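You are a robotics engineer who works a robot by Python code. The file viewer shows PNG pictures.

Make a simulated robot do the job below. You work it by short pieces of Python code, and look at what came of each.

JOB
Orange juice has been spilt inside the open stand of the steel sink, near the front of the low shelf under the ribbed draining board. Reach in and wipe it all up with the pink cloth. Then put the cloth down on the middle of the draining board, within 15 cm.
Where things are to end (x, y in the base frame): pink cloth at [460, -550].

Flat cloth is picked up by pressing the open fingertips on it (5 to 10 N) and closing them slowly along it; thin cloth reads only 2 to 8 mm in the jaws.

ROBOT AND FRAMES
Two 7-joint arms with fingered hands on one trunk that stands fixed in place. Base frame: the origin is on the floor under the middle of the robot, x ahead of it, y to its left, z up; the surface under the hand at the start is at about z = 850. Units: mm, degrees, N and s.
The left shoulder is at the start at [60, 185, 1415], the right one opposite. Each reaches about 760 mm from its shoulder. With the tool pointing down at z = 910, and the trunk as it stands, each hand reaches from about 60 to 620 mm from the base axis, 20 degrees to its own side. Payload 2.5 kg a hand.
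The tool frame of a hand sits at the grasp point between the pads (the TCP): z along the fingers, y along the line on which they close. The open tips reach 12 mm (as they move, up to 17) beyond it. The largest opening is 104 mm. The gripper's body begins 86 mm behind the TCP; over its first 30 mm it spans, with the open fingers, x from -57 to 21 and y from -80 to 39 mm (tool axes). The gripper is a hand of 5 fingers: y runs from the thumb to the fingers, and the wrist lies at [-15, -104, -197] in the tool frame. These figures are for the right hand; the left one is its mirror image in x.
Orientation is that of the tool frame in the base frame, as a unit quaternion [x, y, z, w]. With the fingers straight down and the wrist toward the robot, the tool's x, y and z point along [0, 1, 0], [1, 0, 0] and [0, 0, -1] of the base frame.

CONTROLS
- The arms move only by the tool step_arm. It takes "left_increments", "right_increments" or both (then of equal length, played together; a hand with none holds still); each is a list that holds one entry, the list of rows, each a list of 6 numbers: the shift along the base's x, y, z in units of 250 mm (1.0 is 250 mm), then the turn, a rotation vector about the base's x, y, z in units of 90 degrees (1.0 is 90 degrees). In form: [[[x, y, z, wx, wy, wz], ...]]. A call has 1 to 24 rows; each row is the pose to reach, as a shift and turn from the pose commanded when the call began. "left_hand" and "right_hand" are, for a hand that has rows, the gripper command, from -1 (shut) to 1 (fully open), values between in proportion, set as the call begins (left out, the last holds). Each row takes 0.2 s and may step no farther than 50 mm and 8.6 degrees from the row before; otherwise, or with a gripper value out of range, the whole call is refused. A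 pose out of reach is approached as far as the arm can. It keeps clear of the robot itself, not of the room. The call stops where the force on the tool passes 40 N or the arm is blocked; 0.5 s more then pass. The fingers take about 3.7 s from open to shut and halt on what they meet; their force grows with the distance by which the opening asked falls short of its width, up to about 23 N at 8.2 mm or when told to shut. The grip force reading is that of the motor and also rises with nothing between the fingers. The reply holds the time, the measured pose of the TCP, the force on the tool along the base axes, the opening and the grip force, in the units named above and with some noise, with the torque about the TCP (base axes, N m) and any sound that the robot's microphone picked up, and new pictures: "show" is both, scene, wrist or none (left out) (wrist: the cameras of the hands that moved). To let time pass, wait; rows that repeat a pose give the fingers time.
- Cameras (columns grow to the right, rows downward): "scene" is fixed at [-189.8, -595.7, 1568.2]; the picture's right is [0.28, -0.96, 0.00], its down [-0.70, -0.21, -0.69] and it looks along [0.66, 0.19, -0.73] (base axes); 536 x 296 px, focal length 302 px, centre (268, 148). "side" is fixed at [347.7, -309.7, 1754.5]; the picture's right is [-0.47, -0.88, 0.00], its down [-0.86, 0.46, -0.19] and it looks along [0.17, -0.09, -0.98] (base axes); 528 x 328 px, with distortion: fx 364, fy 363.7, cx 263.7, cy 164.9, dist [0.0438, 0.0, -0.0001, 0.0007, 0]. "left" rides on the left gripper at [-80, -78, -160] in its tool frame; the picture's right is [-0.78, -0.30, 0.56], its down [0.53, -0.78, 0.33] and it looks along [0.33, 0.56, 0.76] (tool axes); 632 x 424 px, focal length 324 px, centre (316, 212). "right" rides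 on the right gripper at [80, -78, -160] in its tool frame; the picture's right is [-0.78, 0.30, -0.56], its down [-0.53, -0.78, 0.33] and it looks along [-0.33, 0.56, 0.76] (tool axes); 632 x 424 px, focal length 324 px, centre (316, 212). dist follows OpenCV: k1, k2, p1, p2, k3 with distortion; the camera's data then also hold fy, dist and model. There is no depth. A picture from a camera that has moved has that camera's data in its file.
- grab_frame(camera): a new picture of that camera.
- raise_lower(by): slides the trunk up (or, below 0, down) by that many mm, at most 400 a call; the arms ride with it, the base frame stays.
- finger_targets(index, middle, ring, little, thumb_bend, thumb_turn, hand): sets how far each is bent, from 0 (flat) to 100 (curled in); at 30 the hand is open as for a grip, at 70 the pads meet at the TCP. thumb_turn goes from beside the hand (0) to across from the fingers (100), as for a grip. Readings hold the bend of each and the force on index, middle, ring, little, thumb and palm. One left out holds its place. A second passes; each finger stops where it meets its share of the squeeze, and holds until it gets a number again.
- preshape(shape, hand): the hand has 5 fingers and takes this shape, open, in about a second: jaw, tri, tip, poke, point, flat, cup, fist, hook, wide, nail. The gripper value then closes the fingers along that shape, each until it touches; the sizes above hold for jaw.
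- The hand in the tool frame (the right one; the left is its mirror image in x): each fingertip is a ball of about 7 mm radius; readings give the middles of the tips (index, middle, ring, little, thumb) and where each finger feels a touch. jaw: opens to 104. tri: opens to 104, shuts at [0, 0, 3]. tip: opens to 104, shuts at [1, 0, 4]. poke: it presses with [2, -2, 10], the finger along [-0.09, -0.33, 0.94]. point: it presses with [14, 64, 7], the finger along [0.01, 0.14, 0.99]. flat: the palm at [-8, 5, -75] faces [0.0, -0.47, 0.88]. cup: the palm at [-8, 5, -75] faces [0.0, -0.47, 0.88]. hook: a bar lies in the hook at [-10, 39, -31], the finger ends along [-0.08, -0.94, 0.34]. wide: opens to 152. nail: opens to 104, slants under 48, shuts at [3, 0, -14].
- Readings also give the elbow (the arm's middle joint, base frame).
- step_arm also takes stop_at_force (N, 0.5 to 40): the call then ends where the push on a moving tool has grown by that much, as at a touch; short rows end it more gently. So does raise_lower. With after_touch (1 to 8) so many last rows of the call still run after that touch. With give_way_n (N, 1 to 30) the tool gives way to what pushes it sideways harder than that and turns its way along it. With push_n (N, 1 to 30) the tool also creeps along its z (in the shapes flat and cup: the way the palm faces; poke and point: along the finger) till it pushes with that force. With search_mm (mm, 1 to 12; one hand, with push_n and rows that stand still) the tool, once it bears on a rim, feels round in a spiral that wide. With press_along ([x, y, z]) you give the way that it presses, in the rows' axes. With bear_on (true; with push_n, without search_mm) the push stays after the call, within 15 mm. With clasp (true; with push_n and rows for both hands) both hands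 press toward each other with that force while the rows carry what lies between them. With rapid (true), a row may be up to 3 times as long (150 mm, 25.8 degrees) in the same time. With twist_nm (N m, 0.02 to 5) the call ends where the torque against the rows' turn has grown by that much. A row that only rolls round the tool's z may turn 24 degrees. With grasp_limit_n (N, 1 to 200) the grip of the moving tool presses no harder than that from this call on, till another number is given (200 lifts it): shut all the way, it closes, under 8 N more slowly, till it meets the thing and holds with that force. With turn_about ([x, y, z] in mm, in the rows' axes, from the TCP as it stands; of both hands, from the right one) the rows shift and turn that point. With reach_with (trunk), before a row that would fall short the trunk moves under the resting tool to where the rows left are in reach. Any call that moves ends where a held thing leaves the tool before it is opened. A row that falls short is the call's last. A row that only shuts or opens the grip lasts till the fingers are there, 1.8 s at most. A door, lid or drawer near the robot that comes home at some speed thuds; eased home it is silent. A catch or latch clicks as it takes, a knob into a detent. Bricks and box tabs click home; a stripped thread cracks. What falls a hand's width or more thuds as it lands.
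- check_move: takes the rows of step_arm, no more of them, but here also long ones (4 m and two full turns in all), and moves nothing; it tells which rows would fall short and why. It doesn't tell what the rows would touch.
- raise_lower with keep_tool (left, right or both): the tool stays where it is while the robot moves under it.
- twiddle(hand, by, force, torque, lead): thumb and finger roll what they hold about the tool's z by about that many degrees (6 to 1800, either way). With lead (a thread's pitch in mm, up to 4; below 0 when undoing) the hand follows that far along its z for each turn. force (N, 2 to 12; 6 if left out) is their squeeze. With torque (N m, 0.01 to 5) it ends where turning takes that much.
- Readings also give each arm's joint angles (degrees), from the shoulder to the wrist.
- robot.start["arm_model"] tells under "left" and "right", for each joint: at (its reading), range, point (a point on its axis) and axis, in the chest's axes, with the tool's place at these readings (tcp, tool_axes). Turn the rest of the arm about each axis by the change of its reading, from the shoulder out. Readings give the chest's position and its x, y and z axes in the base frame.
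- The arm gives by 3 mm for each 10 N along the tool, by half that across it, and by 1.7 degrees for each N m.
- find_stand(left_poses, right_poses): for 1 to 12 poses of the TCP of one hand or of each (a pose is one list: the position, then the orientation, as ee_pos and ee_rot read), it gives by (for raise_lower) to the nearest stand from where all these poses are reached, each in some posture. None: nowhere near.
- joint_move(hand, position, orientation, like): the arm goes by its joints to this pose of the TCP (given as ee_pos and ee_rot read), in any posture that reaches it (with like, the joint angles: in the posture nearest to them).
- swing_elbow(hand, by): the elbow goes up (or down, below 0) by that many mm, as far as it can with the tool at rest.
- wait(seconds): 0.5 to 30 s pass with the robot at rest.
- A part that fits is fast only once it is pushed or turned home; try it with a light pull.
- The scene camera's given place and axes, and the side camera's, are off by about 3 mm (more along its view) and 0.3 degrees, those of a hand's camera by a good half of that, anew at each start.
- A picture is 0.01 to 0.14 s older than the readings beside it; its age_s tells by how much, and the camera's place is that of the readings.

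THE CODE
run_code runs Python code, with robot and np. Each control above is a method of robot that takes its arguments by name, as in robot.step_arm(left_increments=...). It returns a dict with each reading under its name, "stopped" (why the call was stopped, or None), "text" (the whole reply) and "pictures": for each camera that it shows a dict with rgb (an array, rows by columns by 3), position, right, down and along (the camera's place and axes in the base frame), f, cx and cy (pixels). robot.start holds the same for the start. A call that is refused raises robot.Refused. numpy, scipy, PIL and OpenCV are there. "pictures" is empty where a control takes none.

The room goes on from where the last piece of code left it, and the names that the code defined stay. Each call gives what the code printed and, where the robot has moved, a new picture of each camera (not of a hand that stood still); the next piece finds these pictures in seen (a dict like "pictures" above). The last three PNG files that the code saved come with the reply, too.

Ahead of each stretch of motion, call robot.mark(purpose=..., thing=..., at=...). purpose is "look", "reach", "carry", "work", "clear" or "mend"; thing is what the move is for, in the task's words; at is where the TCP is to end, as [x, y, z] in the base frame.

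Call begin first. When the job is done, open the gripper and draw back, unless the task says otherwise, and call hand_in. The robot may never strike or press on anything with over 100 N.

Request:
begin()

```text
The code runs in /workdir/runs/start0.
clock: 0.0
left_ee_pos: [380.0, -56.5, 1087.5]
left_ee_rot: [0.707, 0.707, 0.0, 0.0]
left_contact_force: [-0.5, 0.8, -1.1]
left_moment: [-0.01, -0.01, -0.02]
left_finger_gap: 103.7
left_grasp_force: 0.1
left_shape: jaw
left_bend: [30.0, 30.0, 30.0, 30.0, 30.0, 97.0]
left_finger forces: [0.0, 0.0, 0.1, 0.0, 0.0, 0.0]
left_fingertips: [[-6.1, 57.5, 2.9], [10.4, 58.2, 3.8], [28.0, 60.0, 0.3], [43.1, 56.9, -19.1], [-0.3, -59.7, 1.8]]
left_joint angles: [36.2, 7.1, -69.0, 109.6, 1.8, -102.7, 69.6]
left_elbow: [225.2, 199.4, 1201.2]
right_ee_pos: [348.0, -416.5, 1122.1]
right_ee_rot: [0.708, 0.707, 0.0, 0.0]
right_contact_force: [0.2, 0.3, 0.3]
right_moment: [0.03, -0.01, -0.01]
right_finger_gap: 103.6
right_grasp_force: 0.1
right_shape: jaw
right_bend: [30.0, 30.0, 30.0, 30.0, 30.0, 97.0]
right_finger forces: [0.0, 0.0, 0.0, 0.0, 0.0, 0.0]
right_fingertips: [[5.9, 58.6, 2.9], [-10.9, 59.3, 3.9], [-27.9, 59.0, 0.1], [-42.6, 57.3, -18.6], [0.6, -59.0, 2.8]]
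right_joint angles: [-8.3, 119.0, -42.6, 114.2, -21.0, -4.5, 131.8]
right_elbow: [91.3, -427.7, 1531.6]
trunk travel left (down, up): [-810.0, 130.0]
chest position: [-0.8, 0.7, 1414.6]
chest axes: [[1.0, -0.0002, 0.0], [0.0002, 1.0, 0.0], [0.0, 0.0, 1.0]]
at 0 s; pictures: scene, right, left, side
```

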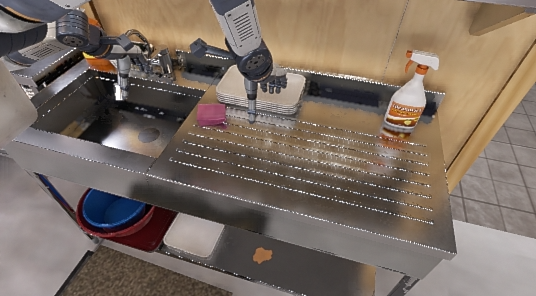

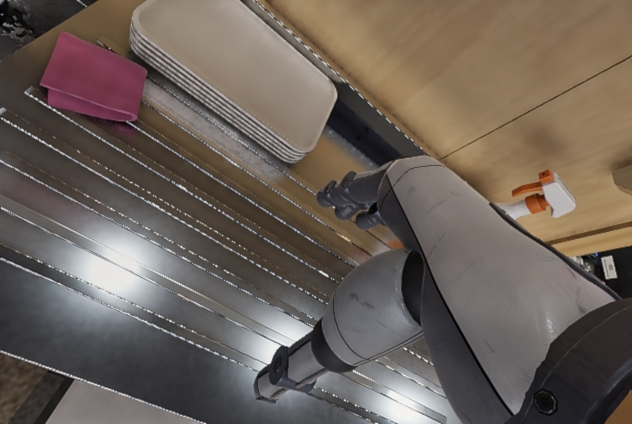

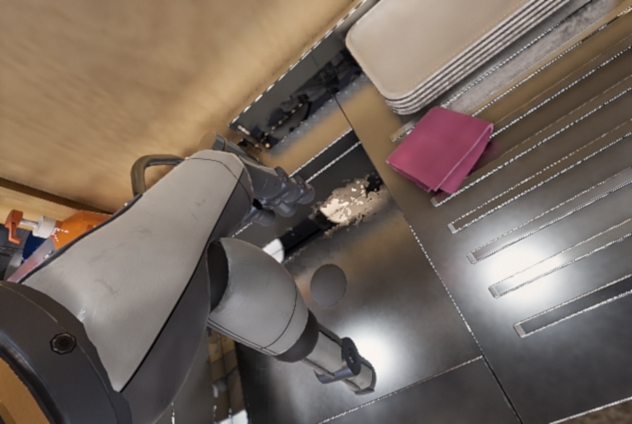

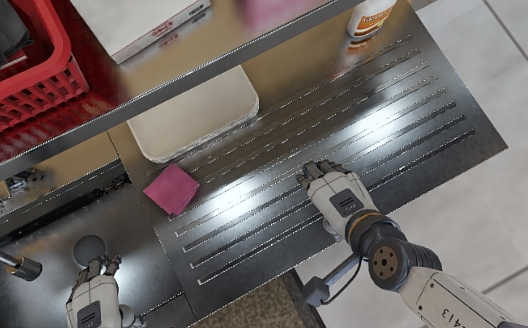

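```python
from PIL import Image
import cv2, json
s=robot.start
print(s.keys())
print(s['arm_model'])
for k,p in s['pictures'].items():
    print(k,{a:b for a,b in p.items() if a!='rgb'})
def up(p,name,box=None,sc=3):
    im=Image.fromarray(np.array(p['rgb']).astype(np.uint8))
    if box: im=im.crop(box)
    im=im.resize((im.width*sc,im.height*sc),Image.LANCZOS)
    im.save(name)
up(s['pictures']['scene'],'a.png')
up(s['pictures']['side'],'b.png')
up(s['pictures']['scene'],'c.png',(140,180,440,296),5)
```

```text
dict_keys(['stopped', 'text', 'clock', 'left_ee_pos', 'left_ee_rot', 'left_contact_force', 'left_moment', 'left_finger_gap', 'left_grasp_force', 'left_shape', 'left_bend', 'left_finger forces', 'left_fingertips', 'left_joint angles', 'left_elbow', 'right_ee_pos', 'right_ee_rot', 'right_contact_force', 'right_moment', 'right_finger_gap', 'right_grasp_force', 'right_shape', 'right_bend', 'right_finger forces', 'right_fingertips', 'right_joint angles', 'right_elbow', 'trunk travel left (down, up)', 'chest position', 'chest axes', 'pictures', 'arm_model'])
{'left': {'at': [36.18, 7.14, -69.05, 109.58, 1.83, -102.66, 69.6], 'range': [[-66.0, 170.0], [-23.0, 147.0], [-147.0, 147.0], [2.0, 144.0], [-164.0, 164.0], [-115.0, 115.0], [-172.0, 172.0]], 'point': [[60.0, 126.2, 0.0], [60.0, 185.0, 0.0], [107.4, 195.0, -64.9], [225.3, 200.0, -213.9], [250.4, 120.0, -196.7], [275.1, -41.7, -129.6], [308.2, -41.7, -173.6]], 'axis': [[0.0, -1.0, 0.0], [0.8072, 0.0, 0.5903], [-0.5857, -0.1242, 0.8009], [-0.7276, -0.3548, -0.5871], [-0.1401, 0.9147, -0.3791], [-0.7486, -0.3485, -0.564], [-0.6015, -0.0007, 0.7988]], 'slides': [False, False, False, False, False, False, False], 'tcp': [379.5, -56.5, -326.9], 'tool_axes': [[-0.0003, 1.0, 0.0006], [1.0, 0.0003, -0.0003], [-0.0003, 0.0006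, -1.0]]}, 'right': {'at': [-8.29, 119.02, -42.61, 114.19, -20.96, -4.53, 131.84], 'range': [[-66.0, 170.0], [-23.0, 147.0], [-147.0, 147.0], [2.0, 144.0], [-164.0, 164.0], [-115.0, 115.0], [-172.0, 172.0]], 'point': [[60.0, -126.2, 0.0], [60.0, -185.0, 0.0], [65.7, -255.8, 38.9], [91.7, -427.7, 115.8], [144.7, -441.4, 50.0], [243.3, -431.1, -96.4], [276.4, -431.1, -140.3]], 'axis': [[0.0, -1.0, 0.0], [-0.9895, 0.0, 0.1442], [0.07, -0.8744, 0.4801], [0.7628, 0.357, 0.5392], [0.5578, 0.0587, -0.8279], [0.5953, 0.6668, 0.4483], [0.6017, -0.0002, -0.7987]], 'slides': [False, False, False, False, False, False, False], 'tcp': [347.7, -416.1, -293.7], 'tool_axes': [[0.0004, 1.0, 0.0001], [1.0, -0.0004, -0.0001], [-0.0001, 0.0001, -1.0]]}}
scene {'position': array([-189.8, -595.7, 1568.2]), 'right': array([ 0.2842, -0.9588,  0.    ]), 'down': array([-0.6982, -0.207 , -0.6853]), 'along': array([ 0.6571,  0.1948, -0.7282]), 'f': 301.8, 'cx': 268.0, 'cy': 148.0, 'age_s': 0.043}
right {'position': array([ 268.6, -336.3, 1279.9]), 'right': array([ 0.2947, -0.7767,  0.5568]), 'down': array([-0.7771, -0.5338, -0.3334]), 'along': array([ 0.5561, -0.3344, -0.7608]), 'f': 324.1, 'cx': 316.0, 'cy': 212.0, 'age_s': 0.023}
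left {'position': array([ 301.8, -137.7, 1247. ]), 'right': array([-0.2964, -0.7751, -0.5581]), 'down': array([-0.7759,  0.5361, -0.3324]), 'along': array([ 0.5569,  0.3346, -0.7603]), 'f': 324.1, 'cx': 316.0, 'cy': 212.0, 'age_s': 0.03}
side {'position': array([ 347.7, -309.7, 1754.5]), 'right': array([-0.4729, -0.8811,  0.    ]), 'down': array([-0.8648,  0.4642, -0.1916]), 'along': array([ 0.1688, -0.0906, -0.9815]), 'f': 364.0, 'cx': 263.7, 'cy': 164.9, 'fy': 363.7, 'dist': array([ 0.0438,  0.    , -0.0001,  0.0007,  0.    ]), 'model': 'radial', 'age_s': 0.058}
at 0 s; pictures: a.png, b.png, c.png
```

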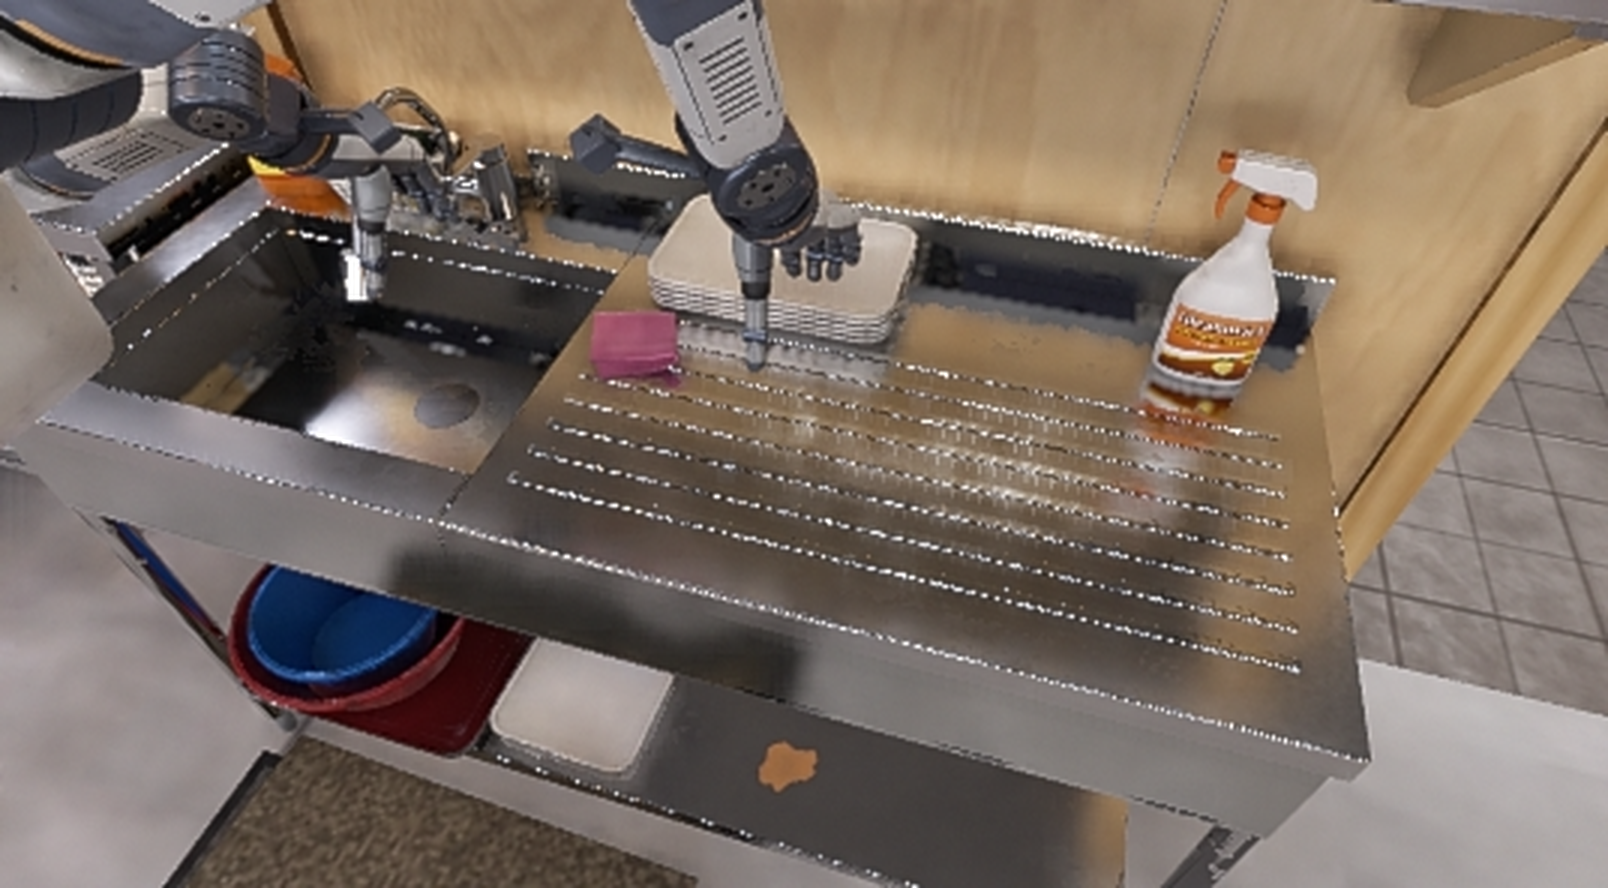

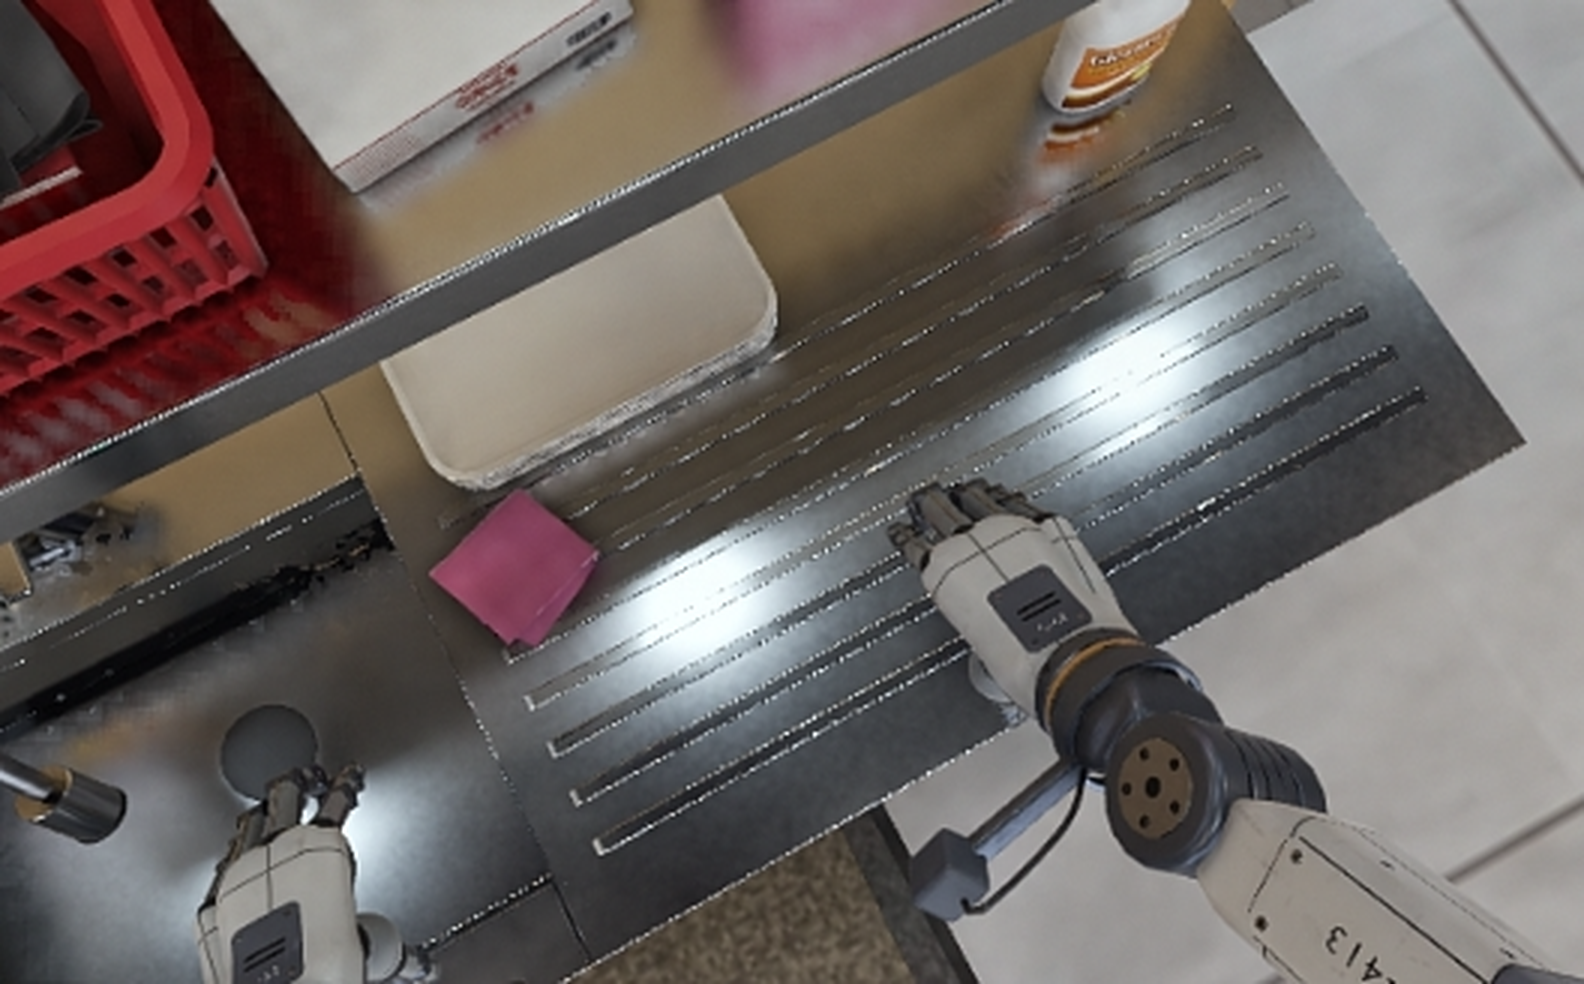

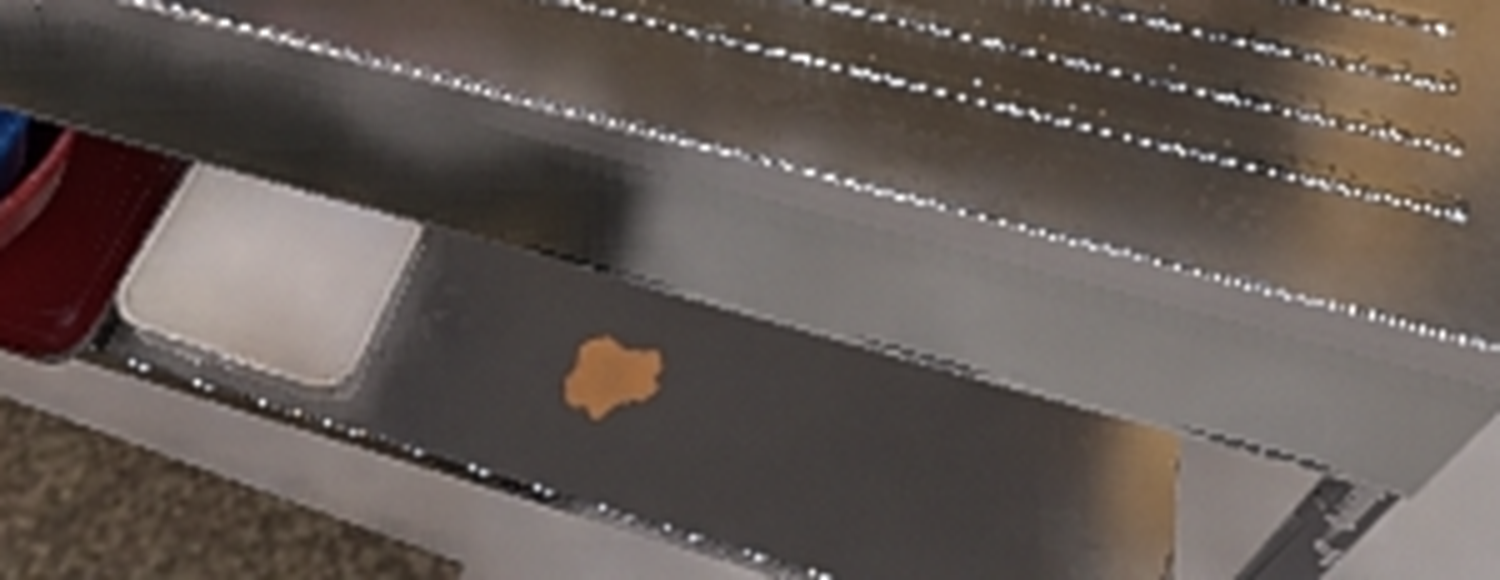

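```python
from scipy.spatial.transform import Rotation as Rot
np.set_printoptions(precision=1,suppress=True)
def ray(p,u,v):
    fx=p['f']; fy=p.get('fy',fx)
    if 'dist' in p:
        K=np.array([[fx,0,p['cx']],[0,fy,p['cy']],[0,0,1]])
        x,y=cv2.undistortPoints(np.array([[[u,v]]],float),K,np.array(p['dist'],float))[0,0]
    else: x=(u-p['cx'])/fx; y=(v-p['cy'])/fy
    d=x*np.array(p['right'])+y*np.array(p['down'])+np.array(p['along'])
    return np.array(p['position'],float), d/np.linalg.norm(d)
def hit(p,u,v,val,ax=2):
    o,d=ray(p,u,v); return o+d*(val-o[ax])/d[ax]
def proj(p,P):
    d=np.array(P,float)-p['position']; z=d@p['along']; x=d@p['right']/z; y=d@p['down']/z
    if 'dist' in p:
        k1,k2,p1,p2,k3=p['dist']; r2=x*x+y*y; f=1+k1*r2+k2*r2*r2
        x,y=x*f+2*p1*x*y+p2*(r2+2*x*x), y*f+p1*(r2+2*y*y)+2*p2*x*y
    return np.array([p['cx']+p['f']*x,p['cy']+p.get('fy',p['f'])*y])
def tri(obs):
    A=np.zeros((3,3));b=np.zeros(3)
    rs=[ray(*o) for o in obs]
    for o,d in rs:
        M=np.eye(3)-np.outer(d,d);A+=M;b+=M@o
    P=np.linalg.solve(A,b)
    return P,[round(float(np.linalg.norm(np.cross(P-o,d))),1) for o,d in rs]
P0=s['pictures']; sc,sd,rc,lc=P0['scene'],P0['side'],P0['right'],P0['left']
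print('front right corner',tri([(sc,1369/3,761/3),(sd,1526/3,441/3)]))
print('front seam',tri([(sc,441/3,523/3),(sd,590/3,965/3)]))
print('rib start',tri([(sc,510/3,478/3),(sd,598/3,847/3),(lc,518,330)]))
print('rib end',tri([(sc,1300/3,668/3),(sd,1424/3,395/3)]))
for nm,(u,v) in dict(frontleft=(35,420),fr=(1369,761),br=(1312,335)).items(): print(nm,hit(sc,u/3,v/3,850))
up(rc,'a.png',(20,10,180,140),8)
up(lc,'b.png',(360,85,520,215),8)
up(sd,'c.png',(130,150,220,230),12)
```

```text
front right corner (array([ 252.3, -954.4,  845.8]), [3.3, 3.3])
front seam (array([250.8, -81.5, 847.6]), [1.0, 1.0])
rib start (array([ 327. , -122. ,  847.7]), [3.3, 2.6, 3.9])
rib end (array([ 325.3, -904.3,  847.7]), [2.2, 2.2])
frontleft [249.4 430.6 850. ]
fr [ 247.9 -948.8  850. ]
br [ 811.9 -949.7  850. ]
at 0 s; pictures: a.png, b.png, c.png
```

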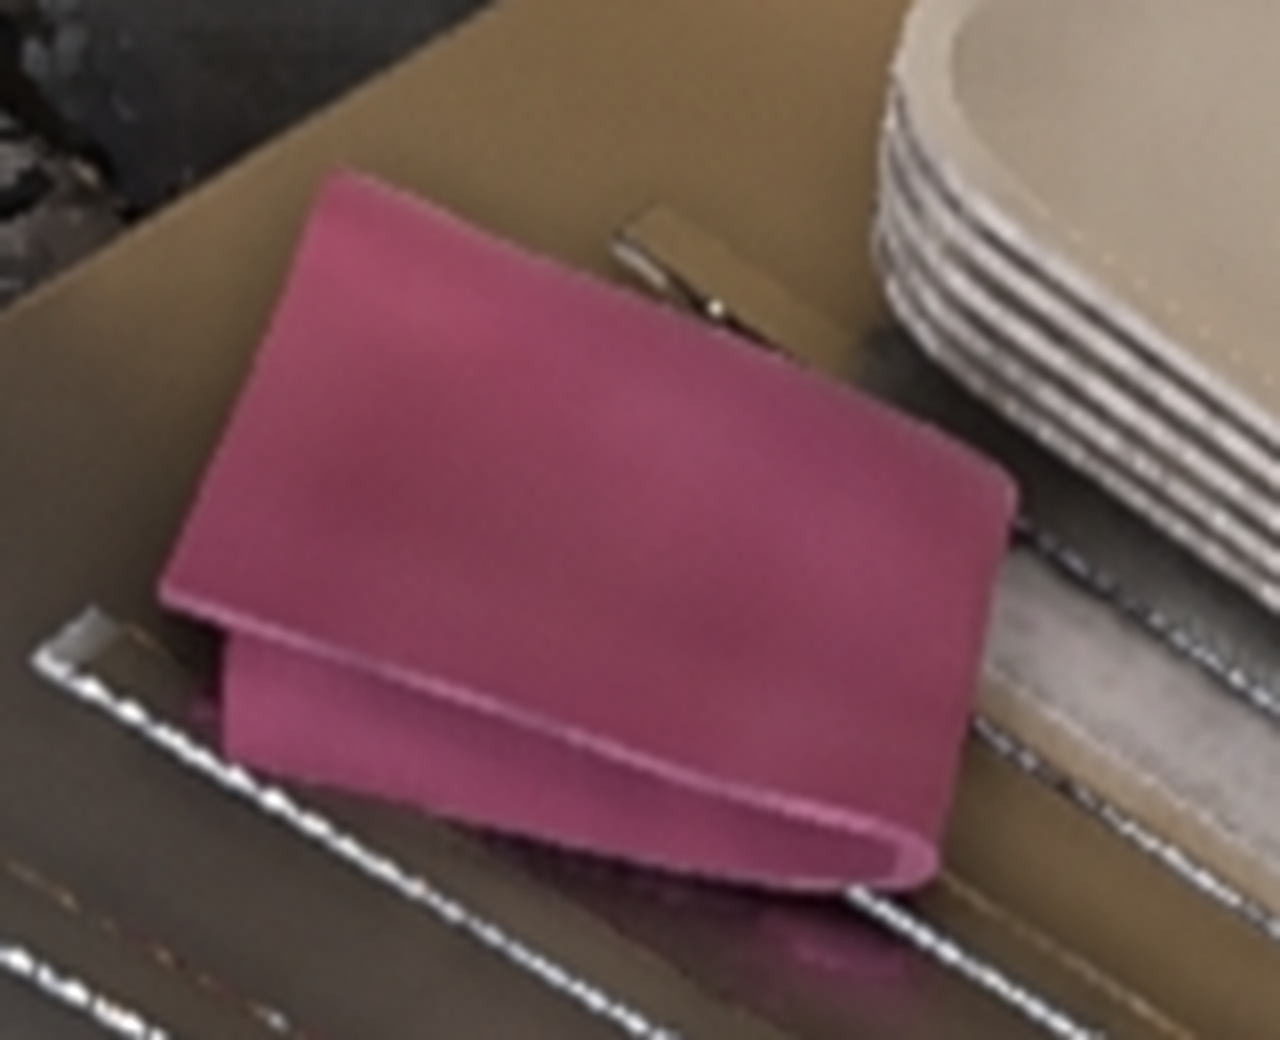

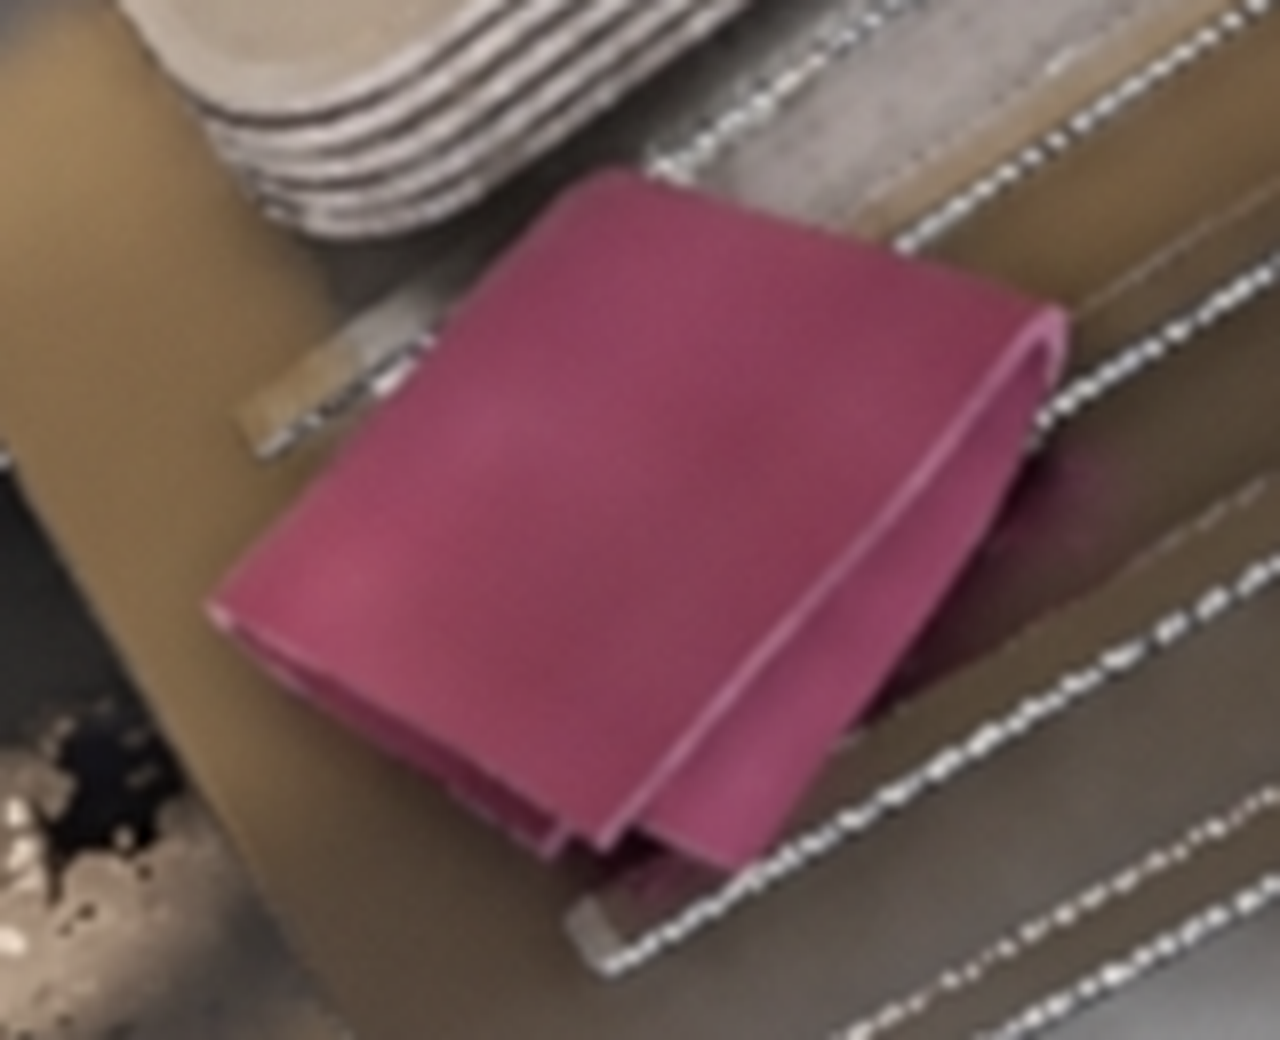

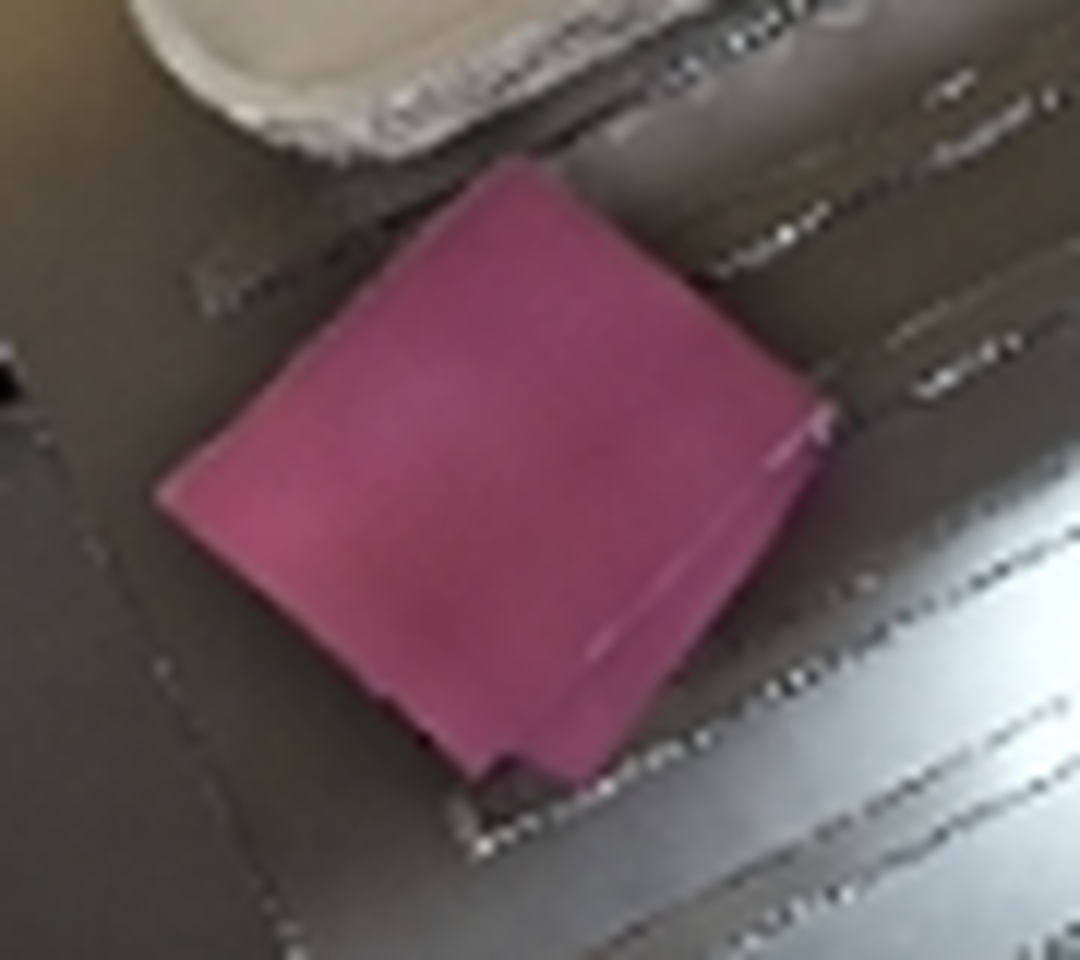

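```python
R=lambda u,v:(rc,20+u/8,10+v/8)
L=lambda u,v:(lc,360+u/8,85+v/8)
S=lambda u,v:(sd,130+u/12,150+v/12)
print('far-left top',tri([R(338,170),L(210,603),S(157,493)]), tri([R(338,170),L(210,603)]))
print('near-left top',tri([R(162,592),L(603,845),S(472,778)]),tri([R(162,592),L(603,845)]))
print('near-left low',tri([R(228,760),L(740,868),S(580,787)]),tri([R(228,760),L(740,868)]))
print('near-right',tri([R(925,850),L(1060,318),S(832,412)]),tri([R(925,850),L(1060,318)]))
print('far-right',tri([R(1010,478),L(615,170),S(520,155)]),tri([R(1010,478),L(615,170)]))
print('rib end',tri([R(40,660),L(610,970),S(480,850)]),tri([R(40,660),L(610,970)]))
print('rib far end',tri([R(615,245),L(262,455)]))
print('L low2', hit(*L(548,858),852))
print('tray near bottom',hit(*R(1100,490),850),hit(*L(540,150),850))
for z in (850,880,900): print('tray top',z,hit(*R(1100,300),z),hit(*L(400,50),z))
C=lambda u,v:(sc,140+u/5,180+v/5)
for z in (100,150,200,250,300,350):
    print(z,'shelf front',hit(*C(130,362),z),hit(*C(820,575),z),'right edge',hit(*C(1178,440),z),hit(*C(1175,575),z),'spill',hit(*C(612,376),z))
for x in (250,265,280):
    print('apron bottom',hit(*C(420,222),x,0),hit(*C(1405,497),x,0))
print('left leg foot',hit(sc,290/3,728/3,0))
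```

```text
far-left top (array([ 582.9, -100.8,  864.9]), [2.3, 2.5, 0.4]) (array([ 584. , -100.2,  863.7]), [2.4, 2.4])
near-left top (array([ 501.2, -132.7,  864.4]), [1.8, 2.6, 1.0]) (array([ 503.4, -132. ,  861.2]), [2.1, 2.1])
near-left low (array([ 492. , -147.8,  849.2]), [2.4, 3.6, 1.3]) (array([ 494.8, -146.8,  845.1]), [2.8, 2.8])
near-right (array([ 532.7, -228.3,  869.8]), [1.5, 2.8, 1.6]) (array([ 534.8, -227.7,  867.4]), [2.0, 2.0])
far-right (array([ 611.8, -195.4,  863.6]), [1.5, 1.5, 0.5]) (array([ 611.5, -195.2,  863.9]), [1.5, 1.5])
rib end (array([ 489.9, -123.4,  848.2]), [1.8, 2.9, 1.4]) (array([ 492.1, -121.9,  844.9]), [2.2, 2.2])
rib far end (array([ 620.9, -120.5,  843. ]), [2.5, 2.5])
L low2 [ 513.9 -123.8  852. ]
tray near bottom [ 631.3 -202.1  850. ] [ 638.8 -190.1  850. ]
tray top 850 [ 669.9 -178.9  850. ] [ 679.7 -182.4  850. ]
tray top 880 [ 641.9 -189.8  880. ] [ 651.2 -179.   880. ]
tray top 900 [ 623.2 -197.2  900. ] [ 632.1 -176.8  900. ]
100 shelf front [296.2  84.6 100. ] [ 295.3 -623.9  100. ] right edge [ 515.6 -932.2  100. ] [ 387.8 -935.7  100. ] spill [ 420.4 -385.6  100. ]
150 shelf front [279.7  61.4 150. ] [ 278.8 -622.9  150. ] right edge [ 491.6 -920.7  150. ] [ 368.1 -924.2  150. ] spill [ 399.6 -392.7  150. ]
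200 shelf front [263.1  38.2 200. ] [ 262.3 -622.   200. ] right edge [ 467.6 -909.3  200. ] [ 348.4 -912.6  200. ] spill [ 378.9 -399.9  200. ]
250 shelf front [246.6  15.1 250. ] [ 245.8 -621.   250. ] right edge [ 443.6 -897.8  250. ] [ 328.8 -901.   250. ] spill [ 358.1 -407.   250. ]
300 shelf front [230.   -8.1 300. ] [ 229.3 -620.1  300. ] right edge [ 419.5 -886.4  300. ] [ 309.1 -889.4  300. ] spill [ 337.3 -414.2  300. ]
350 shelf front [213.5 -31.3 350. ] [ 212.7 -619.1  350. ] right edge [ 395.5 -874.9  350. ] [ 289.4 -877.8  350. ] spill [ 316.5 -421.3  350. ]
apron bottom [ 250.  -312.9  664.7] [ 250.  -933.1  660.1]
apron bottom [ 265.  -303.3  633.9] [ 265.  -944.6  629.2]
apron bottom [ 280.  -293.7  603.1] [ 280.  -956.1  598.2]
left leg foot [270.4 525.3   0. ]
at 0 s; pictures: none, as the robot has not moved
```

```python
def avg(cam,n=6):
    fs=[]
    for i in range(n):
        r=robot.grab_frame(camera=cam); p=r['pictures'][cam]; fs.append(np.array(p['rgb'],float))
    q=dict(p); q['rgb']=np.mean(fs,0); return q
sca=avg('scene',8)
def gam(p,g=0.7):
    q=dict(p); q['rgb']=255*(np.array(p['rgb'],float)/255)**g; return q
up(gam(sca),'a.png',(0,130,180,296),7)
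up(gam(sca),'b.png',(340,216,480,296),10)
up(gam(rc),'c.png',(0,324,220,424),6)
```

```text
at 0 s; pictures: a.png, b.png, c.png
```

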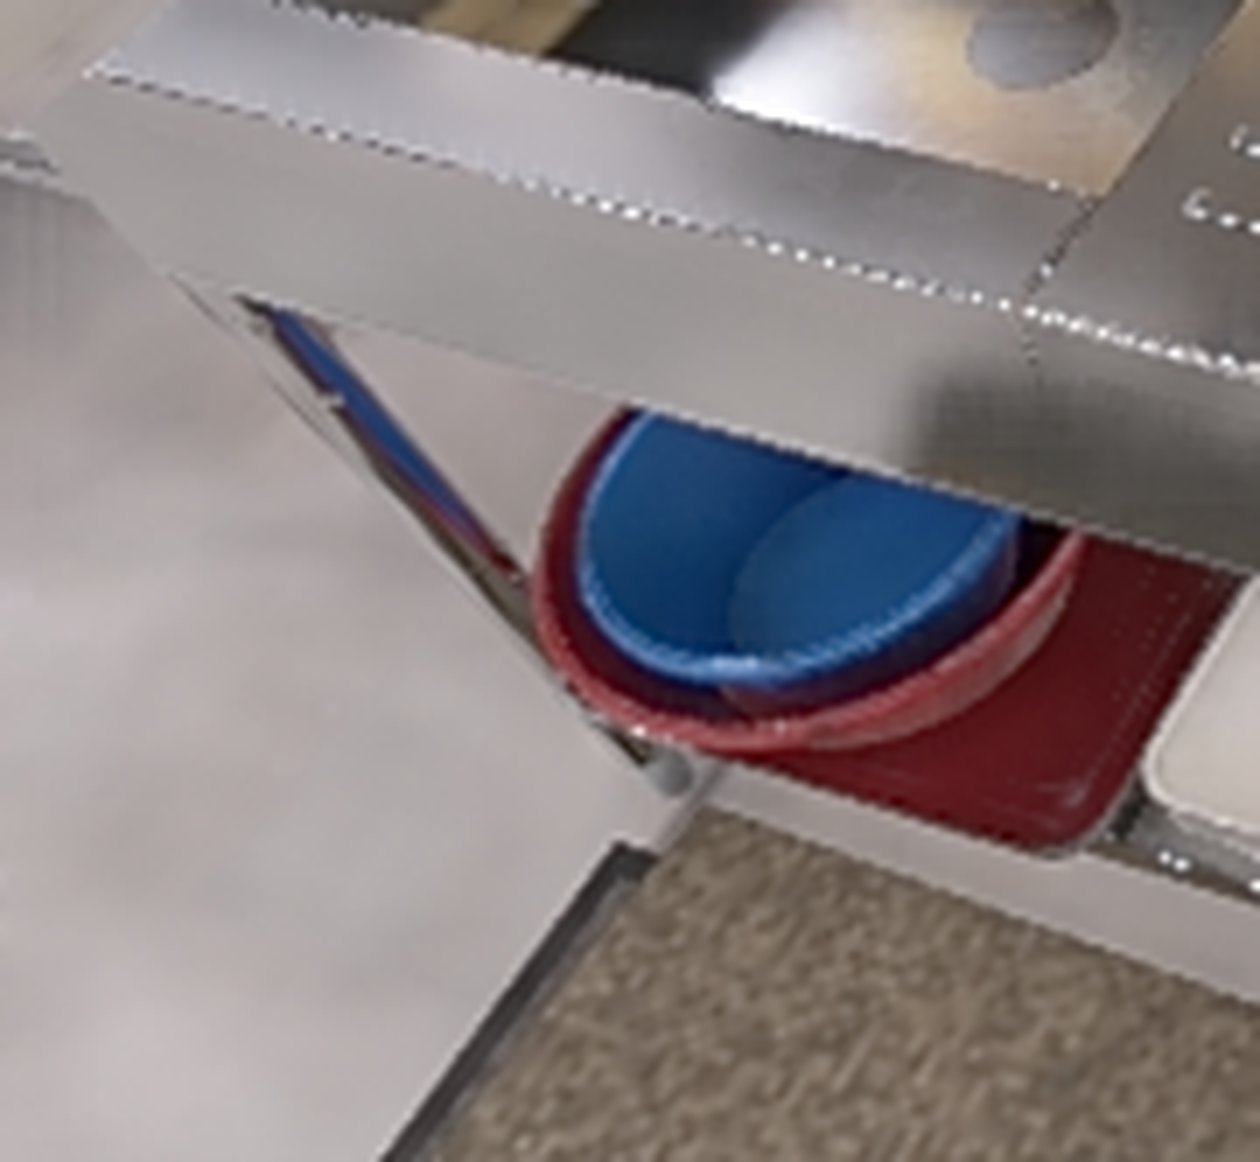

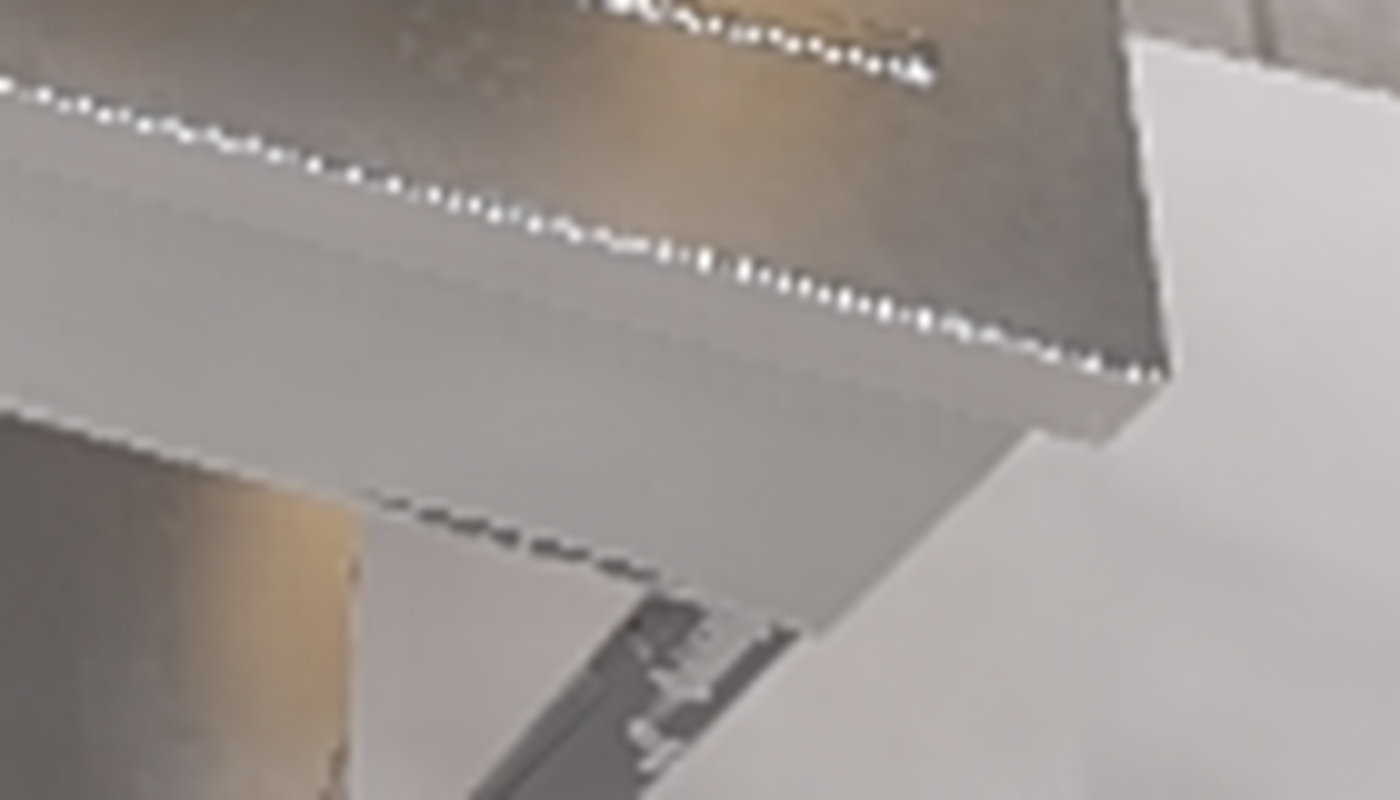

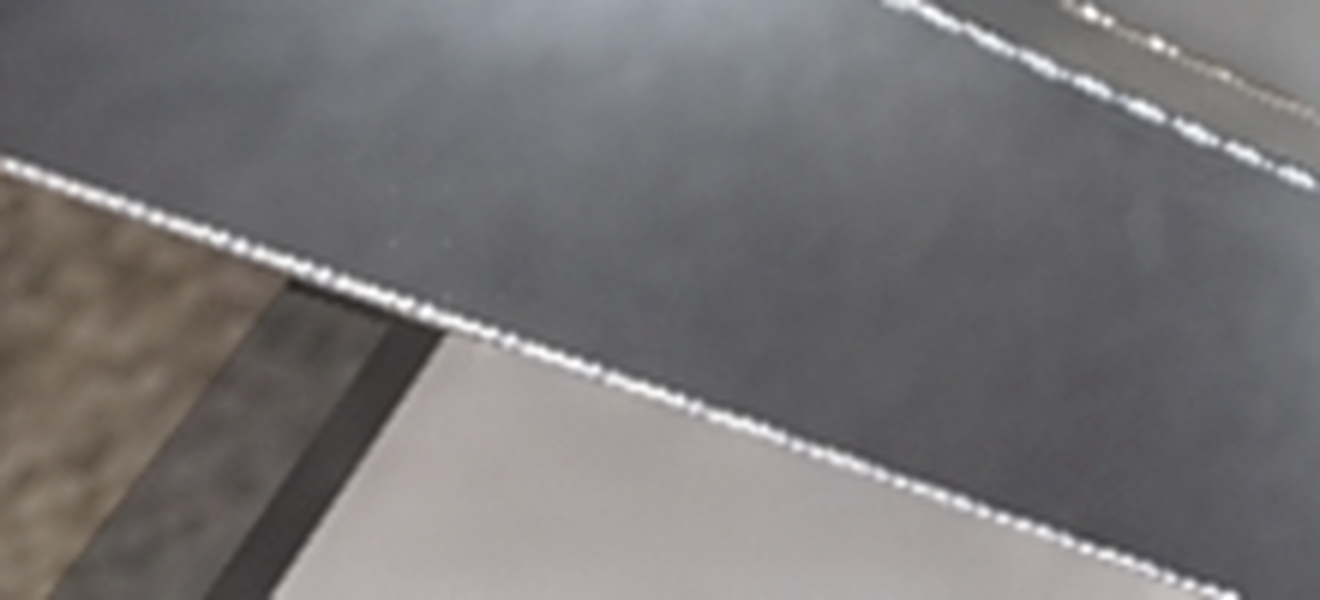

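```python
AM=s['arm_model']
def fk(hand,q,chest=(0,0,1415)):
    m=AM[hand]; Rm=np.eye(3); t=np.zeros(3); pts=[]; axs=[]
    for i in range(7):
        p=Rm@np.array(m['point'][i])+t; a=Rm@np.array(m['axis'][i]); a/=np.linalg.norm(a)
        pts.append(p); axs.append(a)
        Ri=Rot.from_rotvec(a*np.radians(q[i]-m['at'][i])).as_matrix()
        Rm=Ri@Rm; t=Ri@(t-p)+p
    c=np.array(chest,float)
    return Rm@np.array(m['tcp'])+t+c, Rm@np.array(m['tool_axes']).T, np.array(pts)+c, np.array(axs)
DOWN=Rot.from_quat([0.70711,0.70711,0,0])
def ori(yaw=0,pitch=0,roll=0):
    # pitch>0: fingers lean forward (away from wrist)
    return Rot.from_euler('z',yaw,degrees=True)*Rot.from_euler('y',-pitch,degrees=True)*Rot.from_euler('x',roll,degrees=True)*DOWN
def pose(p,o): return [float(x) for x in p]+[float(x) for x in o.as_quat()]
for nm,ps in dict(cloth=[pose([553,-160,858],ori(15))],spill=[pose([390,-397,165],ori(0)),pose([470,-460,165],ori(0)),pose([320,-330,165],ori(0))],spill2=[pose([390,-397,165],ori(-25)),pose([470,-460,165],ori(-25)),pose([320,-330,165],ori(-25))],put=[pose([460,-550,865],ori(-20))]).items():
    print(nm,robot.find_stand(right_poses=ps)['text'])
r=robot.check_move(left_increments=[[[-250/250,420/250,-0/250,0,0,0.3]]]); print(r)
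up(rc,'a.png',(110,0,350,180),6)
up(lc,'b.png',(330,0,632,140),5)
```

```text
cloth by: -200.0
spill by: -800.0
spill2 by: -800.0
put by: -300.0
{'stopped': None, 'text': 'left hand would fall short: row 1 (row 1: joint 4 at its end (1 is at the shoulder); short by 313.0 mm and 17.0 degrees; the last pose is in reach with the trunk moved by 50.0 mm; with reach_with the robot looks for a place from which the rows are in reach)\nleft fingertips at the last pose, as now bent (base frame): [[184.0, 384.0, 1085.0], [177.0, 400.0, 1084.0], [170.0, 416.0, 1088.0], [161.0, 428.0, 1107.0], [77.0, 337.0, 1086.0]]', 'left hand would fall short': 'row 1 (row 1: joint 4 at its end (1 is at the shoulder); short by 313.0 mm and 17.0 degrees; the last pose is in reach with the trunk moved by 50.0 mm; with reach_with the robot looks for a place from which the rows are in reach)', 'left fingertips at the last pose, as now bent (base frame)': [[184.0, 384.0, 1085.0], [177.0, 400.0, 1084.0], [170.0, 416.0, 1088.0], [161.0, 428.0, 1107.0], [77.0, 337.0, 1086.0]], 'pictures': {}}
at 0 s; pictures: scene, side, a.png, b.png
```

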